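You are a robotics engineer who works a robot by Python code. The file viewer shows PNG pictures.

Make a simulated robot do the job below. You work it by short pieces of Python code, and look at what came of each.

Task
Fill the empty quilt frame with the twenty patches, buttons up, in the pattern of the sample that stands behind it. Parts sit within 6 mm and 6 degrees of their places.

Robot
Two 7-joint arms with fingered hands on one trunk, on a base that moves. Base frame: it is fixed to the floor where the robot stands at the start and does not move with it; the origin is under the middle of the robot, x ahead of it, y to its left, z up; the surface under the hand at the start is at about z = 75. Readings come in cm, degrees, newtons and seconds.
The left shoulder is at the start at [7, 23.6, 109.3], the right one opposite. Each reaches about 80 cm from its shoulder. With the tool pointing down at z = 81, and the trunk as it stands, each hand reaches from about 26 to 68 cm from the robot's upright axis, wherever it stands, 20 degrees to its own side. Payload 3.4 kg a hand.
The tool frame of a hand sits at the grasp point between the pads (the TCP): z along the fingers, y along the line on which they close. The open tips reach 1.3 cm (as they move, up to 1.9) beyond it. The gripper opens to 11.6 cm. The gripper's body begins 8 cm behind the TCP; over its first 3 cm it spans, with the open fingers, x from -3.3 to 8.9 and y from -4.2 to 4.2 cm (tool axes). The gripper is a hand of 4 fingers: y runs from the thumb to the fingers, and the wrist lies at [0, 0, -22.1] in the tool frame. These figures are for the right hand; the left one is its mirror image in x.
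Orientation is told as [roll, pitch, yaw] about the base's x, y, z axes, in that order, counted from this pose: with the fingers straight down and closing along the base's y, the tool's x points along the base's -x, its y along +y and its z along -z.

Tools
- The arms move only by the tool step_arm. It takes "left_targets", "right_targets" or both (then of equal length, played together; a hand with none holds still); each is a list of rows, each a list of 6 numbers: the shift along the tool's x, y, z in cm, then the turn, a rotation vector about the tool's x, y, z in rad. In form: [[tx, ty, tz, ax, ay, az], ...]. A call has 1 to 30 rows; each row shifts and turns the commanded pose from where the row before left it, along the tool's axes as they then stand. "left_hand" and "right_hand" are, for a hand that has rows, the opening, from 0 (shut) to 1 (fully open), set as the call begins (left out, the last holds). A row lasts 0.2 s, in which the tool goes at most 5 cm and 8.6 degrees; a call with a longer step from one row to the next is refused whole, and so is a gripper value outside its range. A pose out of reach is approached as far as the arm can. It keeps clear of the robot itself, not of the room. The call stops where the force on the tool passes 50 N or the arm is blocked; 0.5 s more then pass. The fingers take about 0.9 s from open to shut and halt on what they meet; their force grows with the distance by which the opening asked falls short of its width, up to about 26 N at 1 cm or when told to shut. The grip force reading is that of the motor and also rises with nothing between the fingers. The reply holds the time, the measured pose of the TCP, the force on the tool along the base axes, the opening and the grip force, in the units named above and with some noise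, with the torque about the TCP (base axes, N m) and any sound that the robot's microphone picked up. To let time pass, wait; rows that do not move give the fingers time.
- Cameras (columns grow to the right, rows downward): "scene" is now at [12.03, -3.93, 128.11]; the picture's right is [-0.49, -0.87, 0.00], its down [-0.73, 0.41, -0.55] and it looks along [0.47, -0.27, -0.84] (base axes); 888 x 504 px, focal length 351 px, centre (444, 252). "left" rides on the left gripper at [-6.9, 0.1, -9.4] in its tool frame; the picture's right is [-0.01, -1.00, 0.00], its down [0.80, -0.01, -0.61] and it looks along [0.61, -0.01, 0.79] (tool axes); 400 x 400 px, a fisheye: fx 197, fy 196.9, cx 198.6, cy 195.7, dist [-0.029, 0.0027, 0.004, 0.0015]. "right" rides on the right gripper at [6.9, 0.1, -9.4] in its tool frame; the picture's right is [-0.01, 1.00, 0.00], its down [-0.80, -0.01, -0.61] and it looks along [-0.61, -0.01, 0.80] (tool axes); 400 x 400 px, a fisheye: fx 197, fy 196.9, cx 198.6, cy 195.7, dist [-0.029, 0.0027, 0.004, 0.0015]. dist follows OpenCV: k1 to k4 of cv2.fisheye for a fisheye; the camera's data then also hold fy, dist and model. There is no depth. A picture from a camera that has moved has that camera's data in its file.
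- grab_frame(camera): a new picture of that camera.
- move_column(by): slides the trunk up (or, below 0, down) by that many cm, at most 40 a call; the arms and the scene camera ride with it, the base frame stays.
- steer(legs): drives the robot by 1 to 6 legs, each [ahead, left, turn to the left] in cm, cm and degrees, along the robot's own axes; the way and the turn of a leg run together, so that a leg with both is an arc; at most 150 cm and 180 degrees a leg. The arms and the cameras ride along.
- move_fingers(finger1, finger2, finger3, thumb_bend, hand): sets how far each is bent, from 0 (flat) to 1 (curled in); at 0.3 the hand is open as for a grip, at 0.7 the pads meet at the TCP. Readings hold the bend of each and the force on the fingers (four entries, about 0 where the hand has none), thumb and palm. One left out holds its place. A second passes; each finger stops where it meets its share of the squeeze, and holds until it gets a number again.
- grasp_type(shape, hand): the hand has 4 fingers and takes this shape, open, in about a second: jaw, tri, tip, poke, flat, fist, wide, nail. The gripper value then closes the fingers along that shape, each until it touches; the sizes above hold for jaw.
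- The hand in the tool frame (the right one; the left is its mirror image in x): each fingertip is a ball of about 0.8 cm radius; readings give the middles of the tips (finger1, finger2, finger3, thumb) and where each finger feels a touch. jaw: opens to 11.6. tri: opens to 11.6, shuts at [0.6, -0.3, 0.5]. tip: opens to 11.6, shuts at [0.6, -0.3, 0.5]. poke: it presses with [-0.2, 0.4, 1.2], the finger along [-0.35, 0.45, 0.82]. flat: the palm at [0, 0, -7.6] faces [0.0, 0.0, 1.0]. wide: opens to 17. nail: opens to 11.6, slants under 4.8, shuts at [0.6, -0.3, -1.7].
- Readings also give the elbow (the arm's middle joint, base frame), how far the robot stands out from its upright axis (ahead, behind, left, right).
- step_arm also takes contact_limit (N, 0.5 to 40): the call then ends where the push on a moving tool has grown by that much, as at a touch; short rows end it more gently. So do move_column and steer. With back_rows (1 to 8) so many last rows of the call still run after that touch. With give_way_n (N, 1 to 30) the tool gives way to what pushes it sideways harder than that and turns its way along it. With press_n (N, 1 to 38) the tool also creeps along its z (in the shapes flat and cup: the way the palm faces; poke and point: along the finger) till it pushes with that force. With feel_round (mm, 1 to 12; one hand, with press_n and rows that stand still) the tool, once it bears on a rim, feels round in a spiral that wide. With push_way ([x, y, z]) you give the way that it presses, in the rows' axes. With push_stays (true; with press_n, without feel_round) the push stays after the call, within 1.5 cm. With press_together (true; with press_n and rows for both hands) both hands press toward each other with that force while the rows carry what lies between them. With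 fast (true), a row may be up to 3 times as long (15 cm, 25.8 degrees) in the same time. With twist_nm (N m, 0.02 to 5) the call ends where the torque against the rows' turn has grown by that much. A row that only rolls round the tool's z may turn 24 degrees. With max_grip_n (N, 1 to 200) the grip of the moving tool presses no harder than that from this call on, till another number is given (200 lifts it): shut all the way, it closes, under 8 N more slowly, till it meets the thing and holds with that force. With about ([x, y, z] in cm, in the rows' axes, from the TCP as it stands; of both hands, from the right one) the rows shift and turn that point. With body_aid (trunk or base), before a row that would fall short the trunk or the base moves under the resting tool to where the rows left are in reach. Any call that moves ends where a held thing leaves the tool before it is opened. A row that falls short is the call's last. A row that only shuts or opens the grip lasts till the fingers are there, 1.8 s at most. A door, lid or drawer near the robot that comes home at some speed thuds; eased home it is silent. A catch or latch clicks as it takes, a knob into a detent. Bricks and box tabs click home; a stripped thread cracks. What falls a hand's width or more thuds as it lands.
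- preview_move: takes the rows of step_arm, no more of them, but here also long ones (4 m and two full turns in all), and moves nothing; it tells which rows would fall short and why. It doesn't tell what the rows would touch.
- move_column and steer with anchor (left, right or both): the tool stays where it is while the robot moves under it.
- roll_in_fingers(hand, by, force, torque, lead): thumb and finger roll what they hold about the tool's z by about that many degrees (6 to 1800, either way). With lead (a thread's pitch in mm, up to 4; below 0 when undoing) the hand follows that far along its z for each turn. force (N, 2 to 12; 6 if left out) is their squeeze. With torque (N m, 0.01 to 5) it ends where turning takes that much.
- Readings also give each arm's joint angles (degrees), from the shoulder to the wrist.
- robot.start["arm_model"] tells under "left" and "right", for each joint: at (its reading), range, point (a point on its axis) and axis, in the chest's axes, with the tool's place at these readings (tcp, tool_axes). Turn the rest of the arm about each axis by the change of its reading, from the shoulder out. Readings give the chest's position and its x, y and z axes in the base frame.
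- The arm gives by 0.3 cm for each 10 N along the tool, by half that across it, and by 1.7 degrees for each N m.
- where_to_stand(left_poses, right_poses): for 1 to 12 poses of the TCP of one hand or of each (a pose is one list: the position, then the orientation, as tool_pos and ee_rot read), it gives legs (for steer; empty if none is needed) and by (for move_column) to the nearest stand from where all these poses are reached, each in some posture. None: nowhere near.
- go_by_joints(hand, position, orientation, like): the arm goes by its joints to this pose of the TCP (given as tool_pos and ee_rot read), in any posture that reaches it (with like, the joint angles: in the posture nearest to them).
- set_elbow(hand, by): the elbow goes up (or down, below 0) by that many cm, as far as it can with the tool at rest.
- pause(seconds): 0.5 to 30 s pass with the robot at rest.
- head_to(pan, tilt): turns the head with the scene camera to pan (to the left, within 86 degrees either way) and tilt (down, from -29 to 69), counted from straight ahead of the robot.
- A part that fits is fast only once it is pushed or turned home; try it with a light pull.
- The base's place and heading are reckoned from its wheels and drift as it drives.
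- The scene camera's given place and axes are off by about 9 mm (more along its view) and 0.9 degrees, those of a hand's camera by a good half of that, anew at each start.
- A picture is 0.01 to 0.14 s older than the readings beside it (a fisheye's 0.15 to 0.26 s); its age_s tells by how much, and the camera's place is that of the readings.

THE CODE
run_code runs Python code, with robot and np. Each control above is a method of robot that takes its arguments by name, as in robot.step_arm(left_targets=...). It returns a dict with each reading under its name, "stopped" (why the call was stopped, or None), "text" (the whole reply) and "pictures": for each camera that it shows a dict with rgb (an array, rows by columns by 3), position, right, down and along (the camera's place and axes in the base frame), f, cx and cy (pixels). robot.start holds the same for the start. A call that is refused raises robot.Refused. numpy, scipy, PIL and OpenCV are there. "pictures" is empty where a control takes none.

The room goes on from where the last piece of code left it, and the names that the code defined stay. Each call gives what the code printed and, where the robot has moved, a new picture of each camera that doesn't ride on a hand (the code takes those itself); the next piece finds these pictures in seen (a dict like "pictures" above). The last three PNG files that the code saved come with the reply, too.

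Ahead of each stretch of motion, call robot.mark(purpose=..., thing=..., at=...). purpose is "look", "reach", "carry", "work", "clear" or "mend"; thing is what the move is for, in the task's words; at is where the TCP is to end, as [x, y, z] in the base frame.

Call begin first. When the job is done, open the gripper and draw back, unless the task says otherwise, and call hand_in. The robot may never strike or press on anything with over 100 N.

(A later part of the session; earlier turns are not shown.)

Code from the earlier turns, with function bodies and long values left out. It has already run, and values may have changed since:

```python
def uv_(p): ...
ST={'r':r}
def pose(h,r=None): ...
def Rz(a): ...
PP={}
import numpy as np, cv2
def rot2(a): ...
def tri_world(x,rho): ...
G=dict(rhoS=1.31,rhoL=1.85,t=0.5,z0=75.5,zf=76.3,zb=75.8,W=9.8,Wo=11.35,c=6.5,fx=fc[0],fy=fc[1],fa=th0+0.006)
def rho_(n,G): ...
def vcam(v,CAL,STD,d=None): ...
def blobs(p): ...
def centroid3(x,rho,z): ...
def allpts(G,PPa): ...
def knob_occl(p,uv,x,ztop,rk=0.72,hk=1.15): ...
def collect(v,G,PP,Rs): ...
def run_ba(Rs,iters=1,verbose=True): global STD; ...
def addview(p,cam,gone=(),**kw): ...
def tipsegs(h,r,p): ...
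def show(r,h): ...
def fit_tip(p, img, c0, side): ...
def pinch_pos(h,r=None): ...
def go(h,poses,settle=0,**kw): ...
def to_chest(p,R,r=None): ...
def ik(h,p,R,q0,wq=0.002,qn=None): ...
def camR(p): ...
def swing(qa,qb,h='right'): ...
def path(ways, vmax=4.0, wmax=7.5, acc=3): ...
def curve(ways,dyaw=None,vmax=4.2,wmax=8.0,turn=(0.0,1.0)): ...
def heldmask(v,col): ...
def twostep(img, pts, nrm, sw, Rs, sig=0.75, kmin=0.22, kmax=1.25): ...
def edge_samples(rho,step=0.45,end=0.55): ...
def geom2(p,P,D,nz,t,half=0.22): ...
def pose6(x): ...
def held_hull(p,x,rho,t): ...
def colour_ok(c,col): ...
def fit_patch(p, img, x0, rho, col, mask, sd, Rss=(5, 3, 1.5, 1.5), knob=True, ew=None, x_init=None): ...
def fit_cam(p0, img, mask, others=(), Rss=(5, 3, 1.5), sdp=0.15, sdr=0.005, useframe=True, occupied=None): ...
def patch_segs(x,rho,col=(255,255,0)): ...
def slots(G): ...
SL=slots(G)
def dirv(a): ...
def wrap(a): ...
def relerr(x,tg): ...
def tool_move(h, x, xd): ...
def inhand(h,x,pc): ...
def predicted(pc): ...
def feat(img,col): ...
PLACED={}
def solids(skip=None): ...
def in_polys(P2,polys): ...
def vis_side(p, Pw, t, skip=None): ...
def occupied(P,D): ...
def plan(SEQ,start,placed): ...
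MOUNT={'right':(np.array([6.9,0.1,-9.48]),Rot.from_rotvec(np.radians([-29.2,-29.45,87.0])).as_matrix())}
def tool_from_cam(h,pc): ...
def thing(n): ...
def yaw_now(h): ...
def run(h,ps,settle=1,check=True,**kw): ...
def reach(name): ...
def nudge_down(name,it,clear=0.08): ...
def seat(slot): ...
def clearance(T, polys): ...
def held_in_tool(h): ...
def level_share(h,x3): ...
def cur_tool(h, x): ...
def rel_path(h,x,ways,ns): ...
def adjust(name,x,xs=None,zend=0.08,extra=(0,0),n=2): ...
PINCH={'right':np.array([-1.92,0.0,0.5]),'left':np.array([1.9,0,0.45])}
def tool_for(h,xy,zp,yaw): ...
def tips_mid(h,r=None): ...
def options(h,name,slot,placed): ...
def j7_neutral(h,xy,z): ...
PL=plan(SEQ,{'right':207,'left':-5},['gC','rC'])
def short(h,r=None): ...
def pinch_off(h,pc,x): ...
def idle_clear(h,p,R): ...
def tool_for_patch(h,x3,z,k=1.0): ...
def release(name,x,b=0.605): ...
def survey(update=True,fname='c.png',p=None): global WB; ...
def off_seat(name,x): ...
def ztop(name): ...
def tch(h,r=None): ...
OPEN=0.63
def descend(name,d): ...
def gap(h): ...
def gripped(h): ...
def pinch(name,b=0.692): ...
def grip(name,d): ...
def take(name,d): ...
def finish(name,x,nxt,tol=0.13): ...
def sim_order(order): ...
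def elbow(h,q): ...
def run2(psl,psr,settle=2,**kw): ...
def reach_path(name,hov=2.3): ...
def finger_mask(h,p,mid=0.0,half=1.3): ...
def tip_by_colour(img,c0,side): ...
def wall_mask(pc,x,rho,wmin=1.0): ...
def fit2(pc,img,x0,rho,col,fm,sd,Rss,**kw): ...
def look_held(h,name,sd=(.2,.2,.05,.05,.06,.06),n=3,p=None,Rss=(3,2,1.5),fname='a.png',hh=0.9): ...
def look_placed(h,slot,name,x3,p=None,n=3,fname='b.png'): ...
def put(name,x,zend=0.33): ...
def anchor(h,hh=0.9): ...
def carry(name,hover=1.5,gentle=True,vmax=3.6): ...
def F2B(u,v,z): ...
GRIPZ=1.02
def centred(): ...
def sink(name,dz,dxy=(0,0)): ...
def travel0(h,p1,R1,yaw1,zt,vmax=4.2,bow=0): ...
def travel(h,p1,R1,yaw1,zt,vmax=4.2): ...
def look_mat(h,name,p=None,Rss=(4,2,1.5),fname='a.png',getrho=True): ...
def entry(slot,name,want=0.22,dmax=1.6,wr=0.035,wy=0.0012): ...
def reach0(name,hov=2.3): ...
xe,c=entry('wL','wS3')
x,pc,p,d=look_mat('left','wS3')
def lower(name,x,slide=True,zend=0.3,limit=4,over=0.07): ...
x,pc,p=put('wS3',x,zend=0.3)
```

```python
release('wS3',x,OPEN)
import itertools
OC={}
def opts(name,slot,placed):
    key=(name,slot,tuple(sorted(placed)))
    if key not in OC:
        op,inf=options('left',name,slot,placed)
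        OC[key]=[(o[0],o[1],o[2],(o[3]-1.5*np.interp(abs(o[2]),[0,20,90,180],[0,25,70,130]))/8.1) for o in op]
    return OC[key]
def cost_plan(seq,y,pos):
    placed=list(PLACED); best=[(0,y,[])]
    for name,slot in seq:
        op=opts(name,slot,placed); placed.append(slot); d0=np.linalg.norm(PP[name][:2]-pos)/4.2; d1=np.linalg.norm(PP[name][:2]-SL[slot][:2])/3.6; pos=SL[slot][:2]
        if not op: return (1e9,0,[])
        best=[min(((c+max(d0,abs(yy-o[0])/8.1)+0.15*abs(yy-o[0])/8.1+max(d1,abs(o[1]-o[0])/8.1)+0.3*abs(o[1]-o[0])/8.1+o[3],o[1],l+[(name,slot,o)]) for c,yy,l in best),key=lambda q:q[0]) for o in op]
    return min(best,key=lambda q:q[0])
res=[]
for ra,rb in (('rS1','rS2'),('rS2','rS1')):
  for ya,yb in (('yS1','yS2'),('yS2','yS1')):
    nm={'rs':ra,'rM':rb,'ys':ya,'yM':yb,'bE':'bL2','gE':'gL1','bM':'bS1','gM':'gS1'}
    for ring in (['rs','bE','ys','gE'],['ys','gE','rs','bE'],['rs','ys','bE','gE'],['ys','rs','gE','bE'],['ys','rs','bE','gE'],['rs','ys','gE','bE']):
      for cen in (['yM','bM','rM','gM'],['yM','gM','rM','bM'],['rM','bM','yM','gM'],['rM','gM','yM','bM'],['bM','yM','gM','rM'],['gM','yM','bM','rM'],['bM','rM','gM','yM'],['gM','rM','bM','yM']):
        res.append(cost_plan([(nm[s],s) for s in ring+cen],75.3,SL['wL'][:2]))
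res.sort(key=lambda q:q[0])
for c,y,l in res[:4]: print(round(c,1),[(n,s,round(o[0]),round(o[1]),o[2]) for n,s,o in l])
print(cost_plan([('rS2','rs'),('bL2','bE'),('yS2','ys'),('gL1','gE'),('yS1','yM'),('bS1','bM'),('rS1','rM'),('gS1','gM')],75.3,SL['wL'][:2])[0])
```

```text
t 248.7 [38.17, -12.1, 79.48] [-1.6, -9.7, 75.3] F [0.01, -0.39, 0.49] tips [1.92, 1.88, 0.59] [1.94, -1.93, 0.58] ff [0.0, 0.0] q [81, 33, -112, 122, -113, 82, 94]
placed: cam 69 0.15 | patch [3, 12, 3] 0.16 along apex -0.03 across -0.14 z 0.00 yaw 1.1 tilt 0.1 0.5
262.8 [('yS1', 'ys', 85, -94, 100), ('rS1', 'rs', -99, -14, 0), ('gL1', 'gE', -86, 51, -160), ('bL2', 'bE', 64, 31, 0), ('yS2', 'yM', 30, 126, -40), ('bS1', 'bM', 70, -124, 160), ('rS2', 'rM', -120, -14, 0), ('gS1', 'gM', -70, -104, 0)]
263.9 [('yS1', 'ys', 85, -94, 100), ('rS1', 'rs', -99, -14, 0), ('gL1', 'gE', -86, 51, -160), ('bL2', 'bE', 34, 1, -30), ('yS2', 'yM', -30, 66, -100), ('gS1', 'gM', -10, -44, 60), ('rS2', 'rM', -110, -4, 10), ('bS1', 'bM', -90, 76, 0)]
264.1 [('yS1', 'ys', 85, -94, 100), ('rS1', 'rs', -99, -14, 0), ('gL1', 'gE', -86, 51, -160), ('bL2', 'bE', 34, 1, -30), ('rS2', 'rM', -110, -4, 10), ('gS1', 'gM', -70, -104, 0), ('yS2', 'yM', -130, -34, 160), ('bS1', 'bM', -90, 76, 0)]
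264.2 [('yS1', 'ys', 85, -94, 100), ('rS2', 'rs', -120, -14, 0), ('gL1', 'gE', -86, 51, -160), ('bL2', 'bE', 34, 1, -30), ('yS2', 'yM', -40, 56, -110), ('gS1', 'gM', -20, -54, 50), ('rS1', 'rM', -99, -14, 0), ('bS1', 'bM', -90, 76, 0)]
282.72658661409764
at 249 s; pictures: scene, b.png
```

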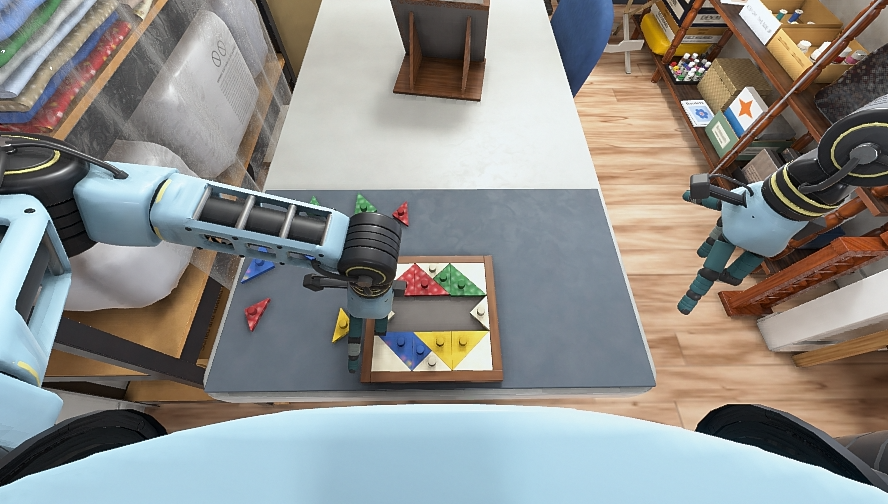

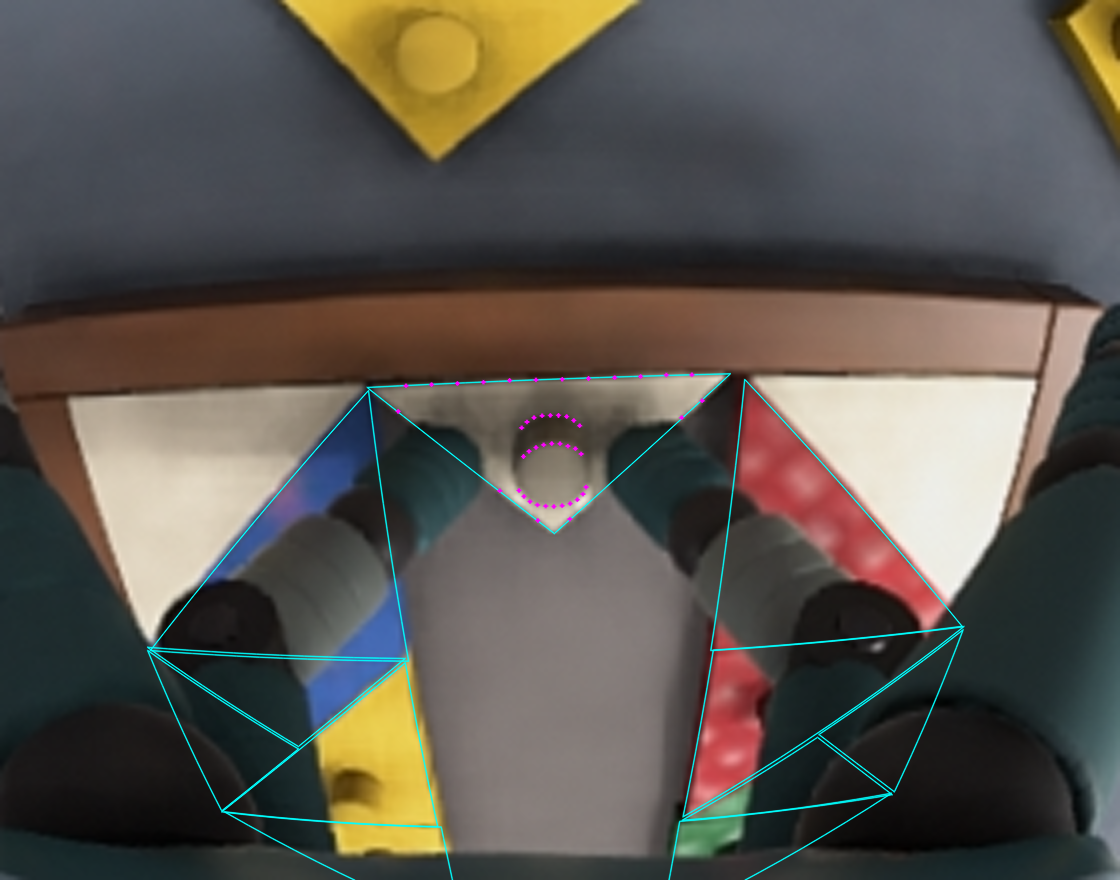

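```python
l=res[1][2]
for n,s,o in l: PL[n]=('left',s,o[0],o[1],o[2])
ORDER=[n for n,s,o in l]; print(ORDER)
reach0('yS1'); x,pc,p,d=look_mat('left','yS1'); survey();
```

```text
['yS1', 'rS1', 'gL1', 'bL2', 'yS2', 'gS1', 'rS2', 'bS1']
t 250.6 [51.92, -6.31, 79.9] [-0.3, -12.0, 85.5] F [0.9, -0.11, -0.29] tips [1.94, 1.79, 0.49] [1.89, -1.79, 0.44] ff [0.0, 0.1] q [84, 40, -109, 100, -104, 80, 74]
aim [51.99 -6.69 79.81] 6 rows; elbow [ 36.9  25.5 113.5]
cam 72 [ 0.12 -0.    0.03] 0.14 | patch [5, 8, 5] 0.3 moved [-0.02 -0.01] -0.2 rho 1.323 | from pinch [-0.35  0.01 -2.4 ]
survey cam 214 [-0.07 -0.02 -0.15] 0.1
gC [12, 18, 1] [-0.05 0.06 0.2] was [-0.02 0.03 0.5]
rC [0, 18, 12] [-0.02 0.07 0.1] was [-0.03 0.01 -0.1]
yC [0, 18, 12] [-0.05 0.06 0.2] was [0.00 0.04 -0.2]
bC [12, 15, 1] [0.02 -0.13 -0.2] was [0.01 -0.08 0.2]
wT [8, 8, 8] [-0.02 0.05 -0.4] was [-0.03 0.02 -0.3]
gs [8, 0, 5] [-0.23 -0.18 -0.3] was [-0.09 -0.03 -0.7]
rE [12, 18, 0] [0.01 -0.17 -0.2] was [-0.00 -0.10 -0.3]
wR [8, 12, 8] [-0.06 0.02 -0.0] was [-0.06 -0.00 0.1]
wB [8, 12, 8] [-0.08 0.01 -0.2] was [-0.07 0.01 0.1]
bs [8, 3, 8] [-0.20 -0.12 0.2] was [-0.08 -0.08 0.0]
yE [12, 18, 0] [-0.01 -0.15 0.1] was [-0.08 -0.10 0.0]
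wL [8, 12, 8] [-0.01 -0.13 1.1] was [-0.03 -0.14 1.1]
at 251 s; pictures: scene, a.png, c.png
```

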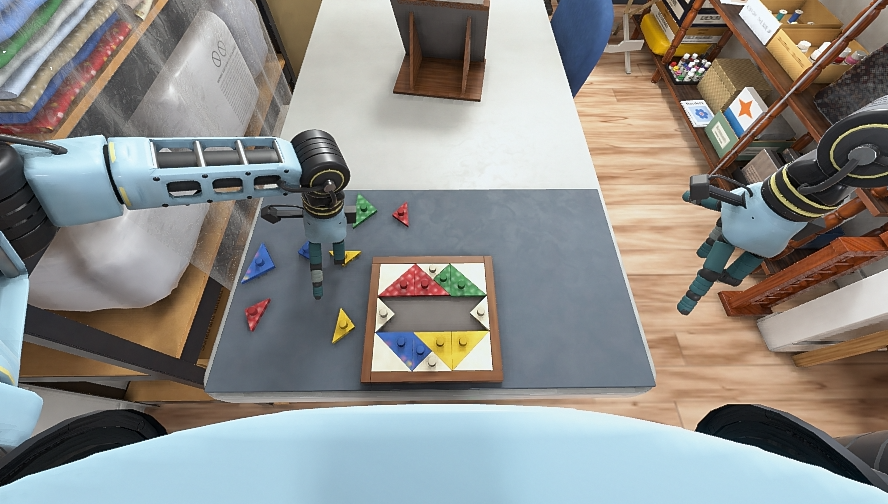

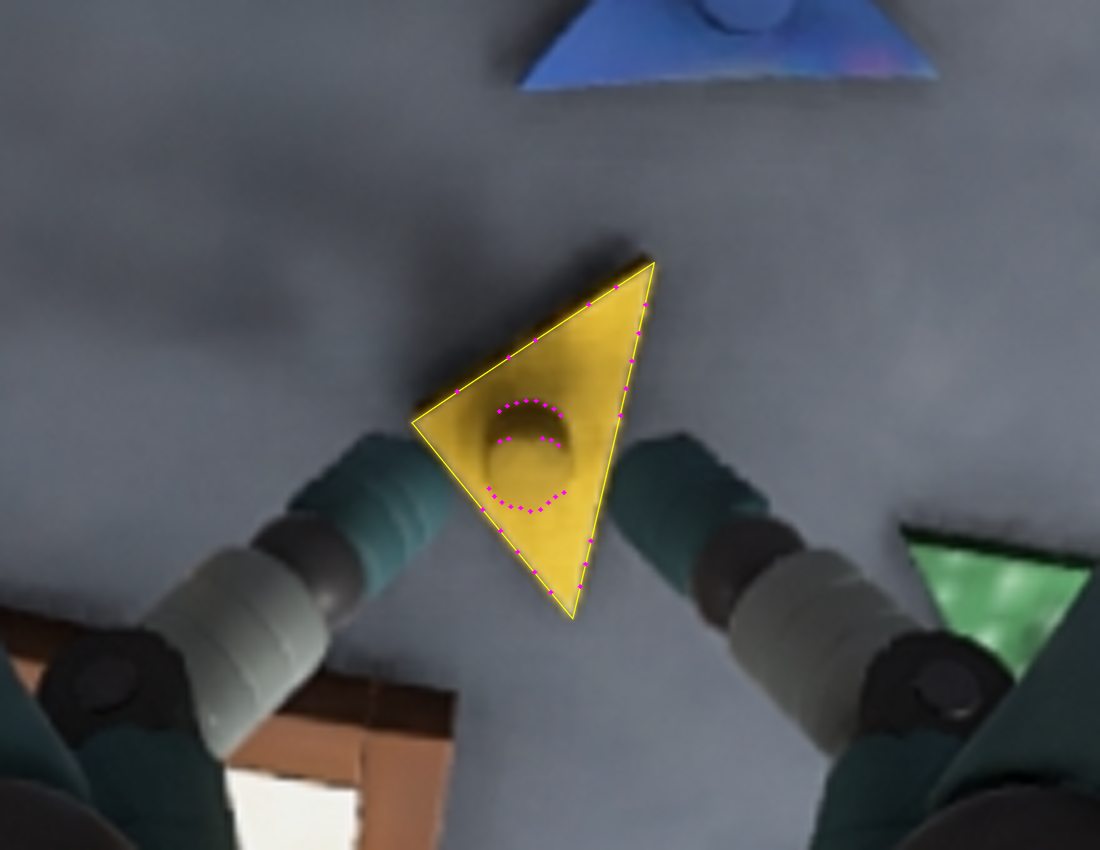

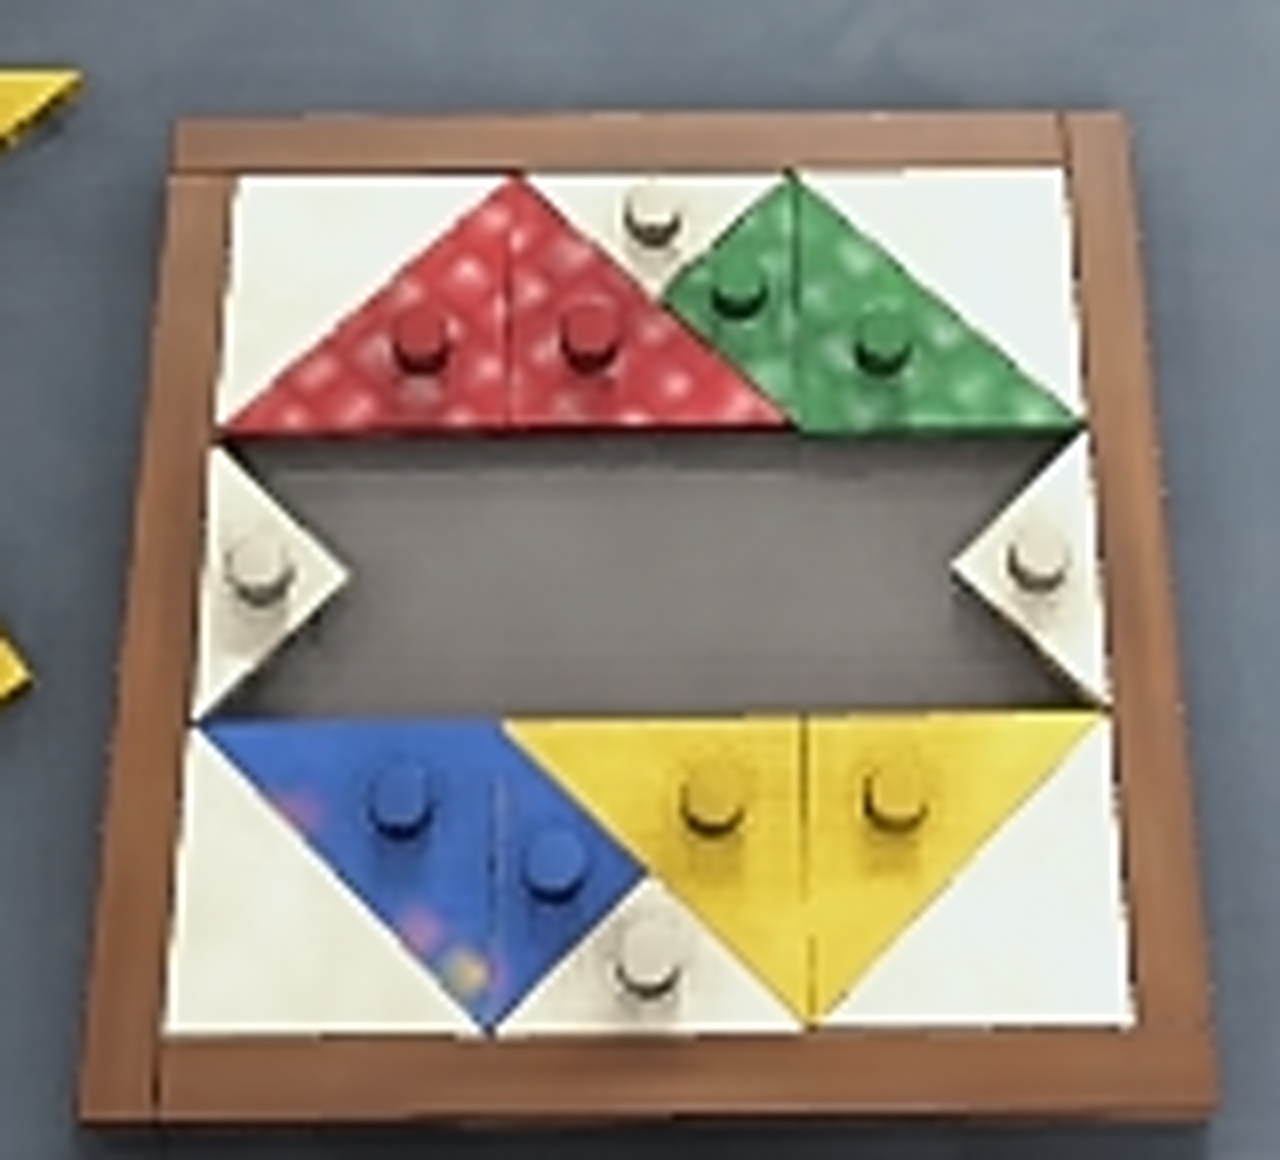

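```python
pinch_old=pinch
def pinch(name,b=0.683): return pinch_old(name,b)
def survey2():
    keep={s:PLACED[s] for s in PLACED if s[1]=='s'}; out=survey(); PLACED.update(keep); return out
PLACED['bs']=('bS2',SL['bs']+np.r_[rot2(SL['bs'][2])@[-0.08,-0.08],0])
x,pc,p,d=grip('yS1',d); print(gripped('left'),gap('left'))
```

```text
t 251.9 [51.99, -7.09, 78.47] [-0.4, -12.1, 85.5] F [-0.11, 0.14, 0.2] tips [1.94, 1.79, 0.49] [1.89, -1.79, 0.44] ff [0.0, 0.1] q [82, 38, -109, 98, -104, 78, 74]
cam 58 [ 0.06 -0.05 -0.06] 0.19 | patch [4, 9, 4] 0.22 moved [-0.01 -0.01] 0.1 rho 1.323 | from pinch [ 0.21  0.11 -0.94]
t 252.7 [52.05, -6.96, 78.6] [-0.4, -12.0, 85.5] F [-0.22, 0.0, 0.06] tips [1.94, 1.79, 0.49] [1.89, -1.79, 0.44] ff [0.0, 0.0] q [82, 39, -109, 98, -104, 78, 74]
cam 57 [-0.02 -0.01  0.03] 0.18 | patch [5, 7, 6] 0.29 moved [0.01 0.01] -0.1 rho 1.323 | from pinch [ 0.13 -0.   -0.95]
t 253.8 [51.93, -6.95, 78.58] [-0.4, -12.0, 85.5] F [-0.26, -0.04, 0.71] tips [1.85, 1.34, 0.63] [1.91, -1.21, 0.56] ff [4.2, 3.7] q [82, 39, -109, 98, -104, 78, 74]
touch [[0.21, -0.45, 0.23], [-0.09, 0.42, -0.03]]
cam 56 [ 0.03 -0.03 -0.01] 0.16 | patch [4, 6, 4] 0.11 moved [ 0.09 -0.  ] -0.3 rho 1.323 | from pinch [ 0.11 -0.09 -1.04]
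True 2.55
at 254 s; pictures: scene, a.png
```

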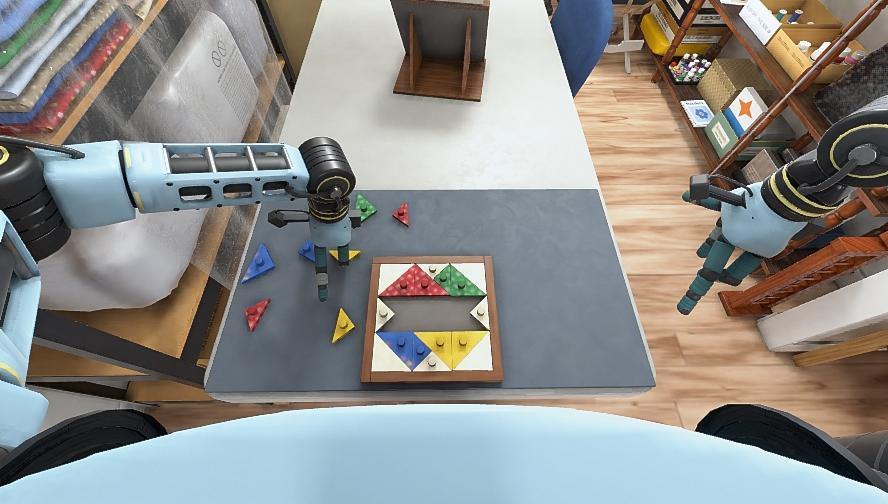

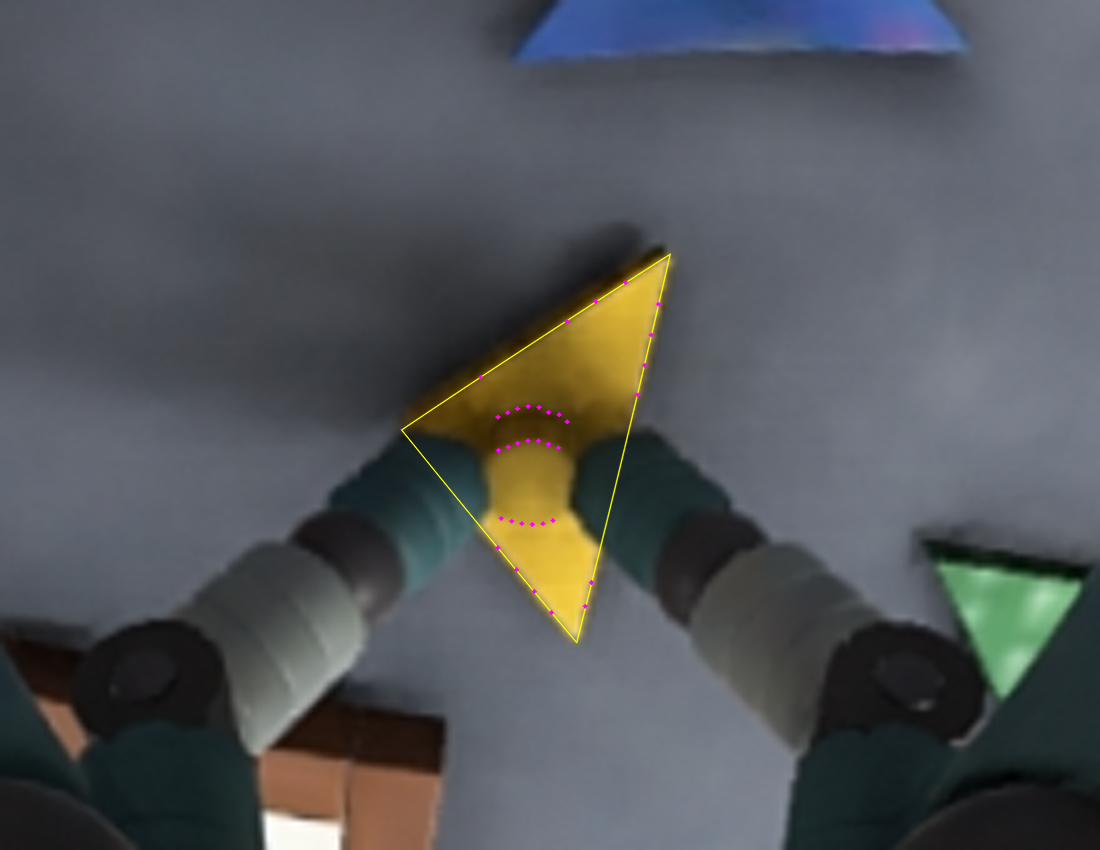

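```python
def descend(name,d):
    h=PL[name][0]; p0,Ra=pose(h); d=d+[0,0,GRIPZ]; big=abs(d[2])>0.5
    if big: d=d*[0.75,0.75,1]
    prof=((0,0),(0.65,0.35),(1,0.72),(1,0.93),(1,1)) if big else ((0,0),(1,1))
    r=run(h,[(p0+d*[a,a,b],Ra) for a,b in prof],settle=2,check=False); short(h)
    return look_mat(h,name,Rss=(2,1.5),getrho=False)
x,pc,p=carry('yS1'); print(tch('left'))
```

```text
t 259.7 [32.65, -29.29, 80.95] [-0.8, -12.4, -93.7] F [-0.16, -0.58, -0.55] tips [1.89, 1.22, 0.56] [2.01, -1.16, 0.62] ff [3.3, 3.0] q [90, 10, -115, 111, -105, 55, -63]
aim [ 32.65 -29.39  80.85] 26 rows; entry offset [0.28 0.34] 0 clear 0.23 level 1
cam 85 [-0.09 -0.04  0.04] [-0.04 -0.07 -0.07] 0.2 | patch [4, 5, 6] 0.21 sd [0.01 0.02 0.04] [0.5 1.2 2.3] slip [ 0.07 -0.25 -0.02] [4.8 1.9 1.3]
along apex 0.21 across 0.19 z 1.65 yaw 4.7 tilt 1.5 1.6 | from entry along apex 0.02 across -0.21 z 1.65 yaw 4.7 tilt 1.5 1.6 in tool [1.7  0.1  1.57]
[[-0.11, -0.63, 0.05], [-0.4, 0.6, -0.07]]
at 260 s; pictures: scene, a.png
```

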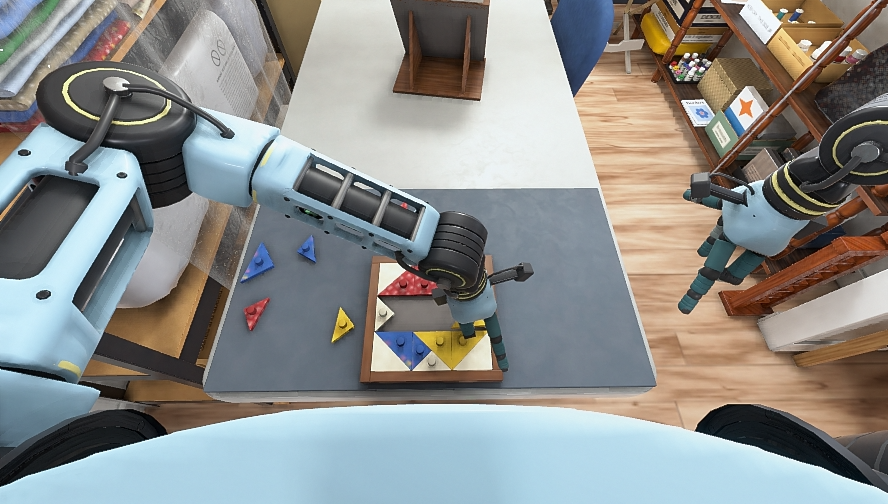

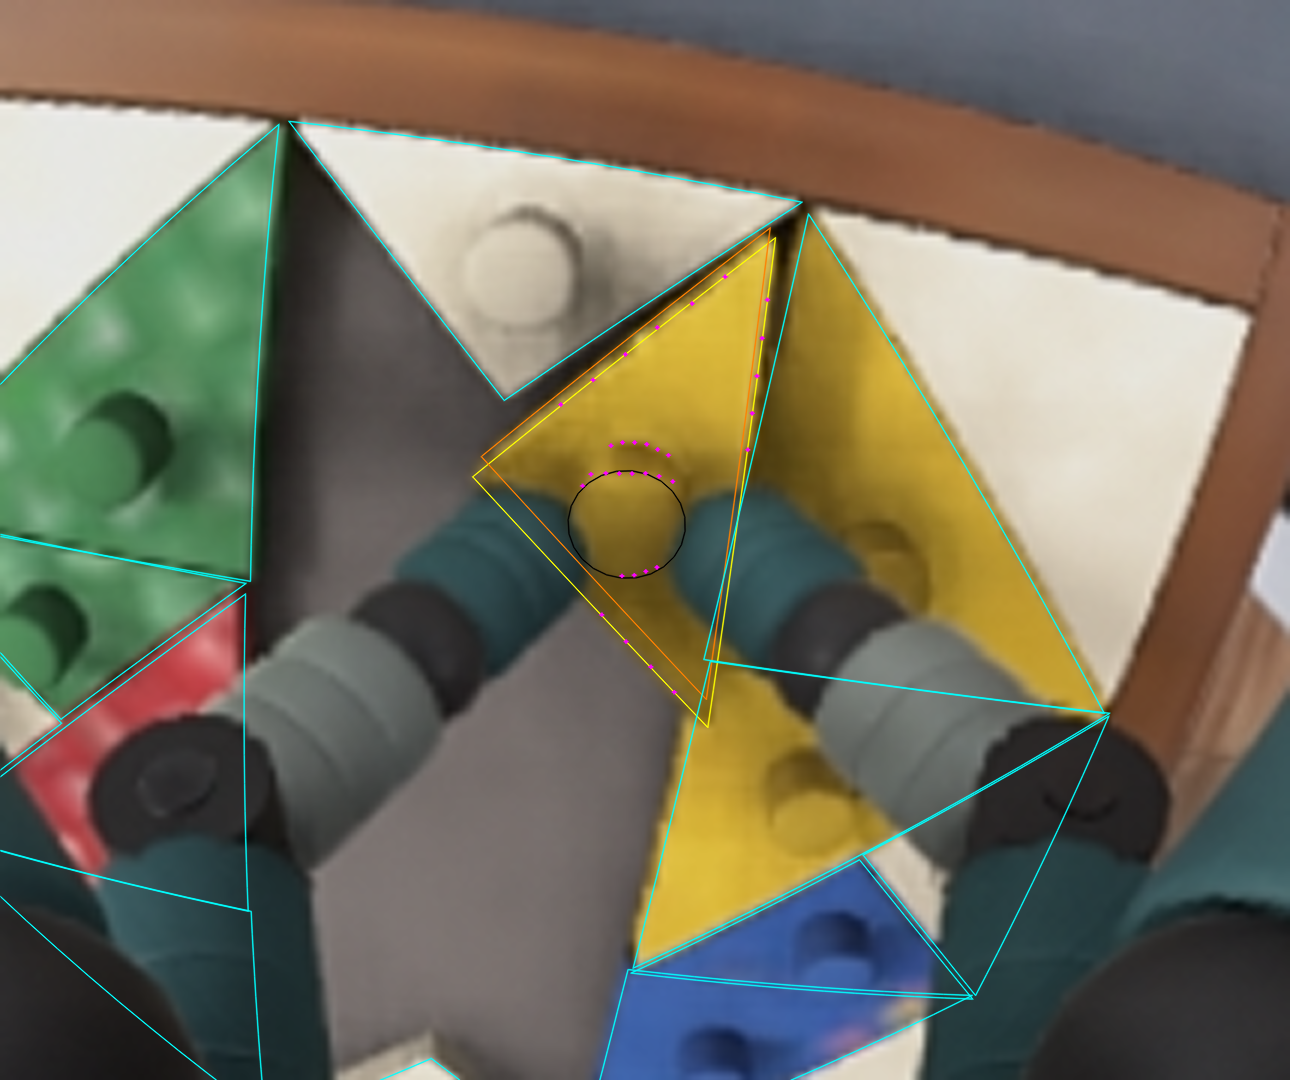

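```python
x,pc,p=put('yS1',x,zend=0.28)
```

```text
t 261.9 [32.08, -29.72, 79.76] [0.7, -13.7, -98.4] F [0.04, 0.5, 0.0] tips [1.88, 1.23, 0.57] [2.01, -1.16, 0.62] ff [4.0, 3.3] q [88, 9, -117, 111, -109, 53, -65]
cam 65 [0.03 0.04 0.02] [-0.1  -0.06  0.07] 0.17 | patch [4, 6, 8] 0.25 sd [0.02 0.03 0.05] [0.5 1.  1.8] slip [ 0.01  0.07 -0.04] [-0.5  0.6 -0.3]
along apex 0.04 across -0.18 z 0.27 yaw -0.2 tilt 0.9 -0.2 | from seat: along apex 0.13 across -0.05 z 0.27 yaw -0.2 tilt 0.9 -0.2 level 1 off 0.13 touch [[-0.09, -0.57, 0.22], [-0.46, 0.59, -0.04]]
at 262 s; pictures: scene, a.png
```

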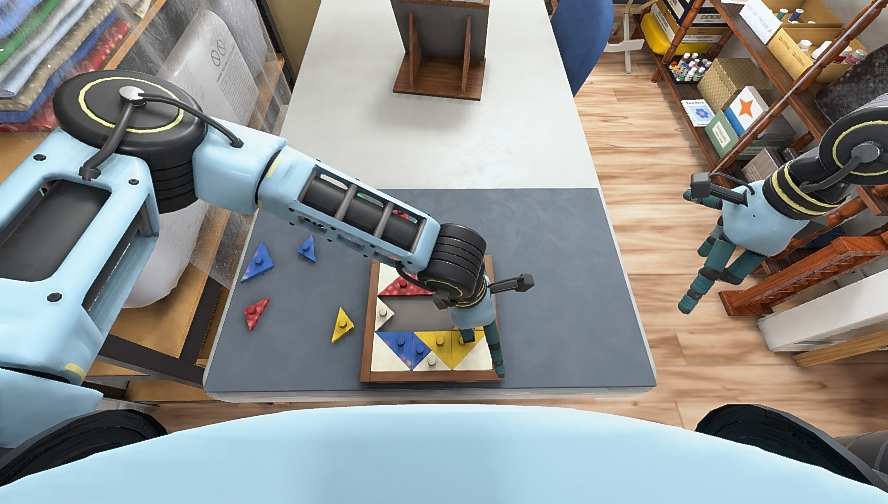

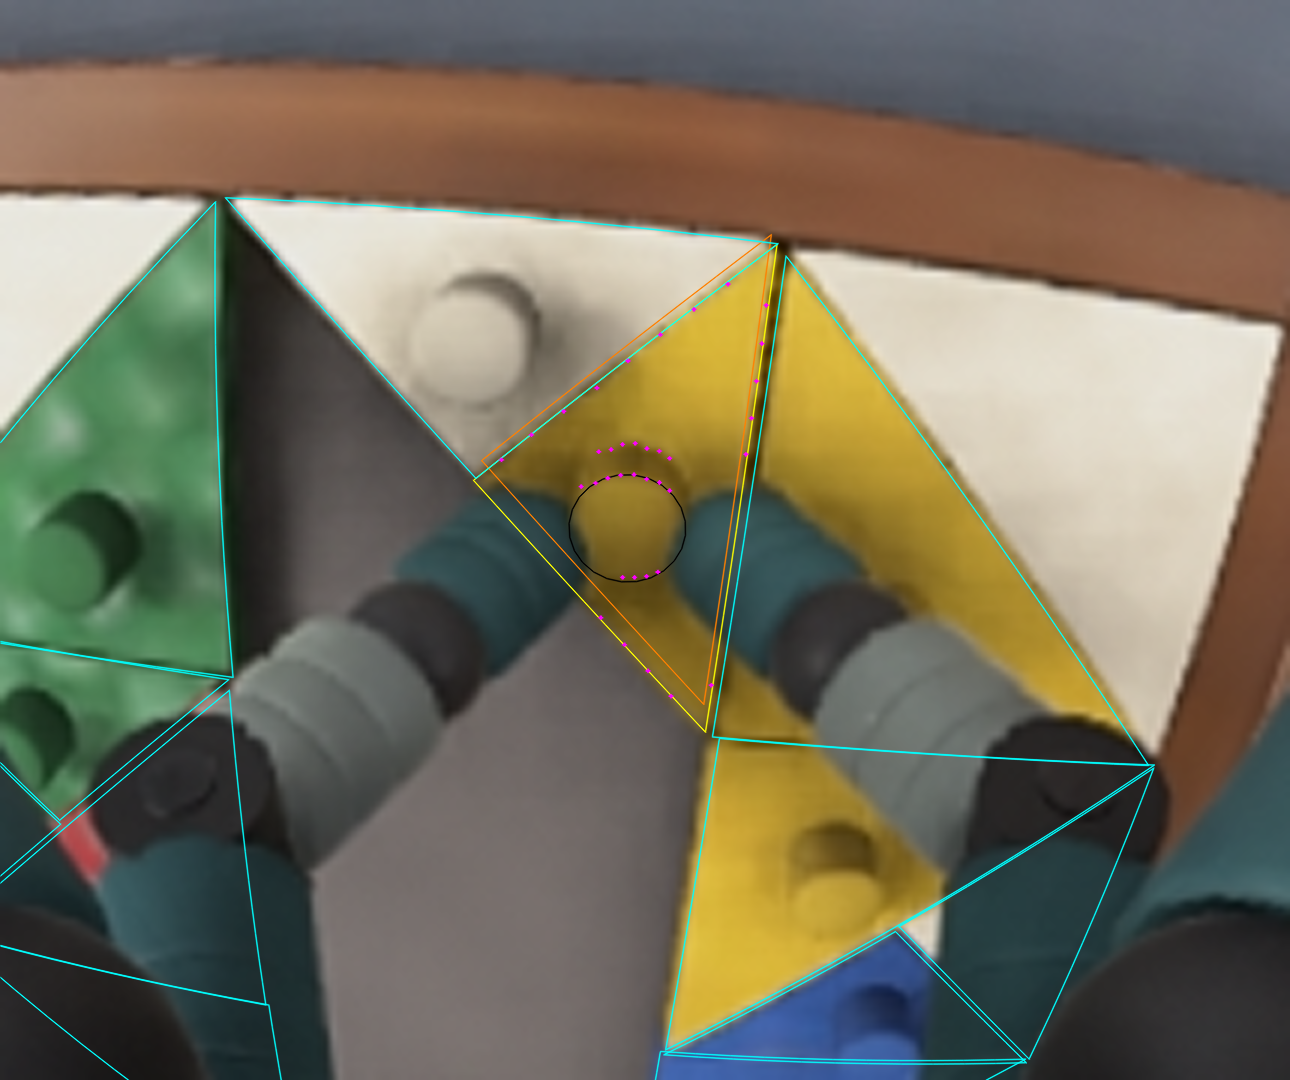

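```python
GRIPN=6.5
def reach0(name,hov=2.3):
    h,slot,y0,y1,off=PL[name]; p1,R1=tool_for(h,PP[name],ztop(name)+hov,y0)
    ps=travel(h,p1,R1,y0,82.0)
    robot.mark(purpose='reach',thing=thing(name),at=[float(q) for q in p1-[0,0,hov-1.05]])
    r=run(h,ps,settle=3,max_grip_n=GRIPN); ST['yaw_'+h]=y0; short(h); print('aim',p1.round(2),len(ps)-1,'rows; elbow',uv_(np.array(r[h+'_elbow'])))
def finish(name,x,nxt,tol=0.2):
    assert off_seat(name,x)<tol and x[2]-G['zf']<0.42 and ST['fitok']
    release(name,x,OPEN)
    if nxt:
        reach0(nxt); out=look_mat(PL[nxt][0],nxt); survey2(); return out
x,pc,p,d=finish('yS1',x,'rS1')
```

```text
t 262.9 [32.04, -29.77, 79.76] [0.7, -13.8, -98.4] F [0.42, 0.26, -0.07] tips [1.78, 1.78, 0.44] [1.91, -1.91, 0.43] ff [0.0, 0.1] q [88, 9, -117, 111, -109, 53, -65]
placed: cam 64 0.2 | patch [5, 9, 8] 0.16 along apex 0.01 across -0.12 z -0.01 yaw -0.3 tilt -0.4 0.1
t 265.3 [59.19, -22.8, 79.87] [0.4, -12.0, -99.6] F [0.45, -0.33, -0.35] tips [1.78, 1.78, 0.44] [1.91, -1.91, 0.43] ff [0.0, 0.0] q [83, 18, -109, 66, -79, 58, -131]
aim [ 58.9  -22.94  79.81] 9 rows; elbow [ 41.   16.2 112.8]
cam 53 [0.05 0.03 0.12] 0.23 | patch [5, 12, 6] 0.13 moved [-0.04 -0.01] -0.1 rho 1.346 | from pinch [ 0.2  -0.11 -2.22]
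survey cam 223 [-0.08  0.   -0.14] 0.13
gC [12, 18, 1] [-0.05 0.04 0.0] was [-0.02 0.03 0.5]
rC [0, 18, 12] [0.01 0.07 0.0] was [-0.03 0.01 -0.1]
yC [0, 18, 2] [-0.03 0.08 -0.4] was [0.00 0.04 -0.2]
bC [12, 15, 1] [0.03 -0.17 -0.1] was [0.01 -0.08 0.2]
wT [8, 8, 8] [-0.04 0.03 -0.4] was [-0.02 0.05 -0.4]
gs [8, 0, 5] [-0.22 -0.17 -0.3] was [-0.09 -0.03 -0.7]
rE [11, 18, 0] [0.02 -0.20 0.0] was [-0.00 -0.10 -0.3]
wR [8, 12, 8] [-0.09 -0.05 0.1] was [-0.06 0.02 -0.0]
wB [8, 12, 8] [-0.08 0.01 -0.4] was [-0.08 0.01 -0.2]
bs [8, 3, 8] [-0.19 -0.14 0.2] was [-0.08 -0.08 0.0]
yE [12, 18, 0] [-0.00 -0.17 0.3] was [-0.08 -0.10 0.0]
wL [8, 12, 8] [-0.01 -0.13 1.2] was [-0.01 -0.13 1.1]
ys [8, 0, 6] [-0.00 -0.09 -0.3] was [0.01 -0.12 -0.3]
at 265 s; pictures: scene, b.png, a.png, c.png
```

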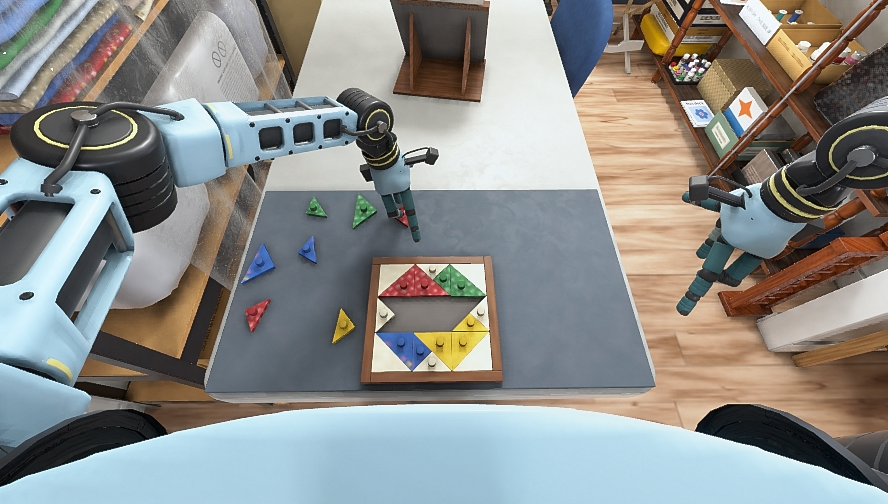

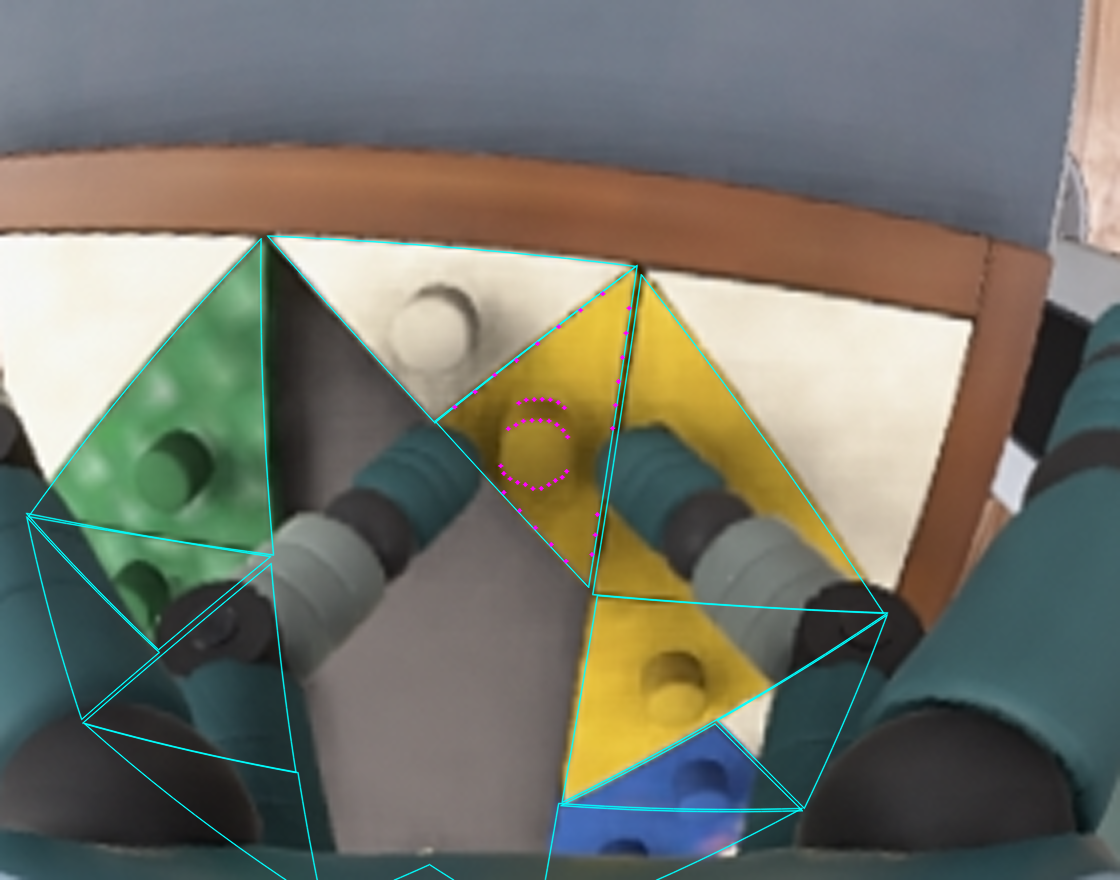

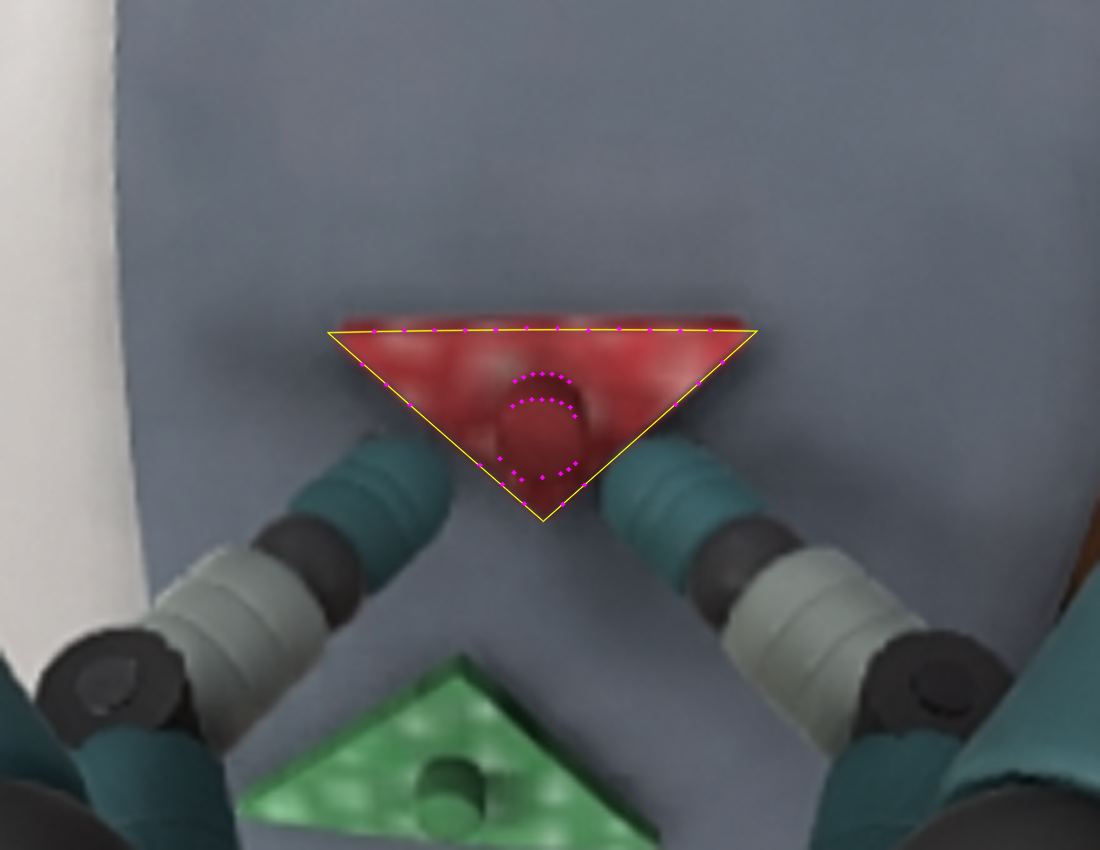

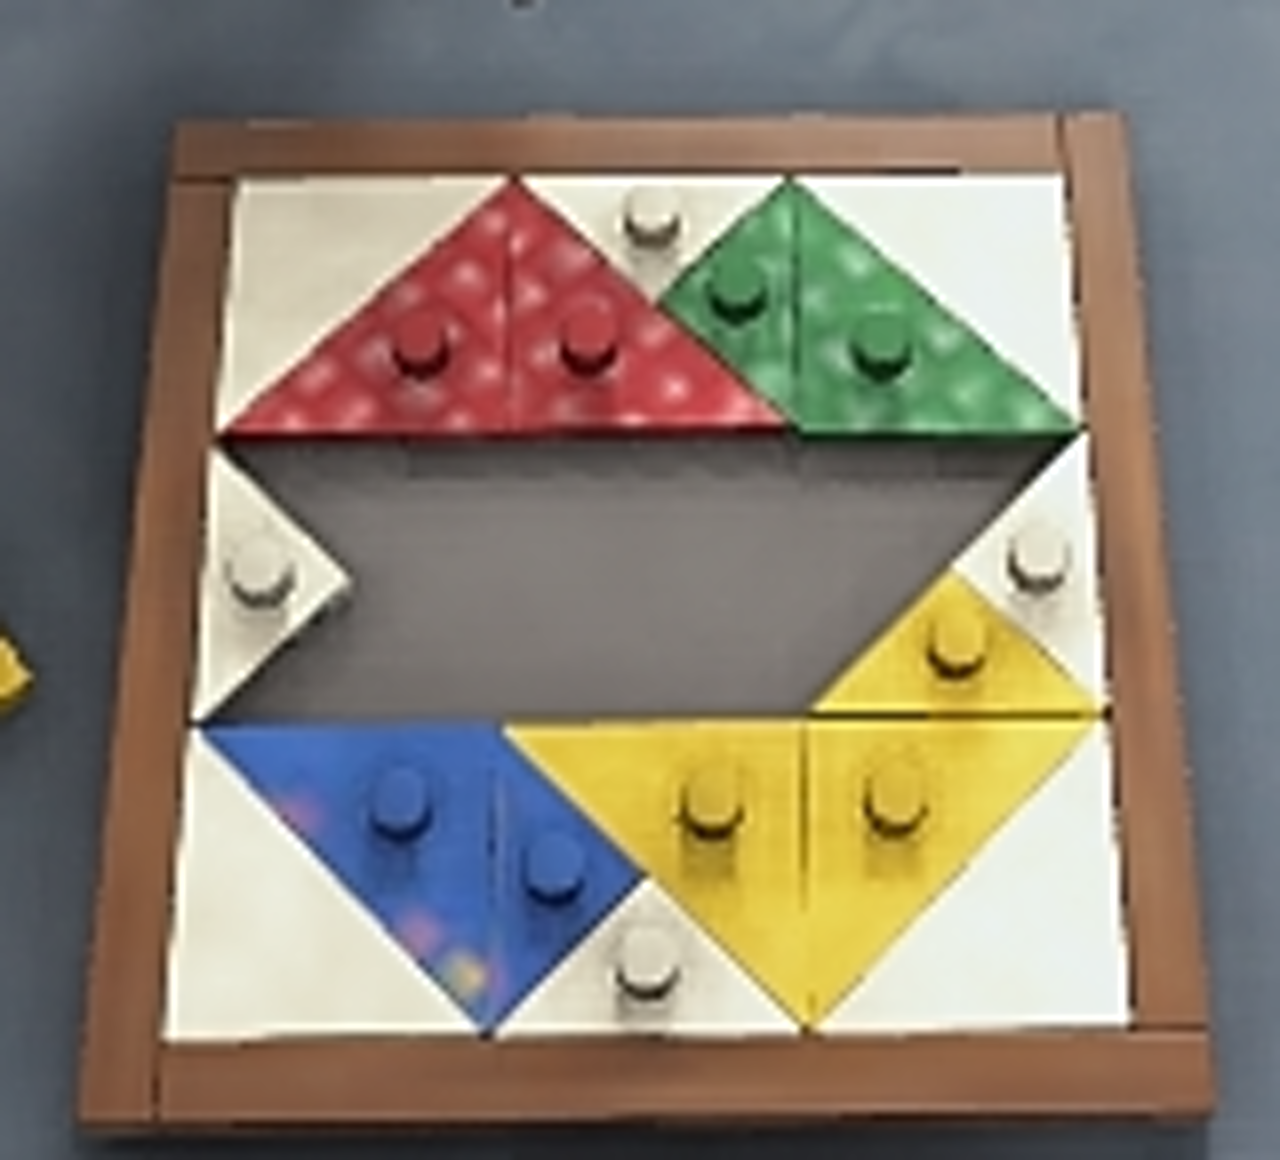

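```python
PINCH['left']=np.array([1.9,0.03,0.5])
def centred(): it=ST['it']; return ST['fitok'] and abs(it[0])<0.15 and abs(it[1])<0.3 and -1.13<it[2]<-0.86
x,pc,p,d=look_mat('left','rS1',p=p,fname=None)
x,pc,p,d=grip('rS1',d); print(gripped('left'),gap('left'))
```

```text
cam 53 [0.05 0.03 0.12] 0.23 | patch [5, 12, 6] 0.14 moved [-0.  0.] -0.0 rho 1.346 | from pinch [ 0.25 -0.11 -2.21]
t 266.6 [58.93, -23.14, 78.39] [0.4, -12.0, -99.6] F [-0.23, -0.2, -0.28] tips [1.78, 1.78, 0.44] [1.91, -1.91, 0.43] ff [0.1, 0.2] q [82, 18, -109, 64, -79, 57, -132]
cam 50 [ 0.   -0.04  0.12] 0.2 | patch [4, 12, 3] 0.16 moved [0.01 0.02] 0.1 rho 1.346 | from pinch [-0.04 -0.02 -0.99]
t 267.7 [58.9, -23.02, 78.69] [0.2, -11.9, -99.5] F [-0.75, 0.38, 2.09] tips [1.91, 1.22, 0.41] [1.89, -1.7, 0.52] ff [1.9, 3.7] q [82, 17, -109, 64, -79, 58, -132]
touch [[0.15, -0.5, 0.36], [0.26, -0.07, 0.95]]
t 269.0 [59.0, -23.12, 78.61] [0.4, -12.0, -99.6] F [0.14, 0.42, 0.8] tips [1.91, 1.22, 0.41] [1.86, -1.62, 0.58] ff [0.5, 0.9] q [82, 18, -109, 64, -79, 57, -131]
touch [[-0.04, -0.69, 0.09], [0.29, 0.28, 0.51]]
cam 47 [0.03 0.06 0.1 ] 0.19 | patch [4, 12, 3] 0.3 moved [-0.06 -0.09] -0.8 rho 1.346 | from pinch [ 0.02  0.07 -1.12]
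False 2.84
at 269 s; pictures: scene, a.png
```

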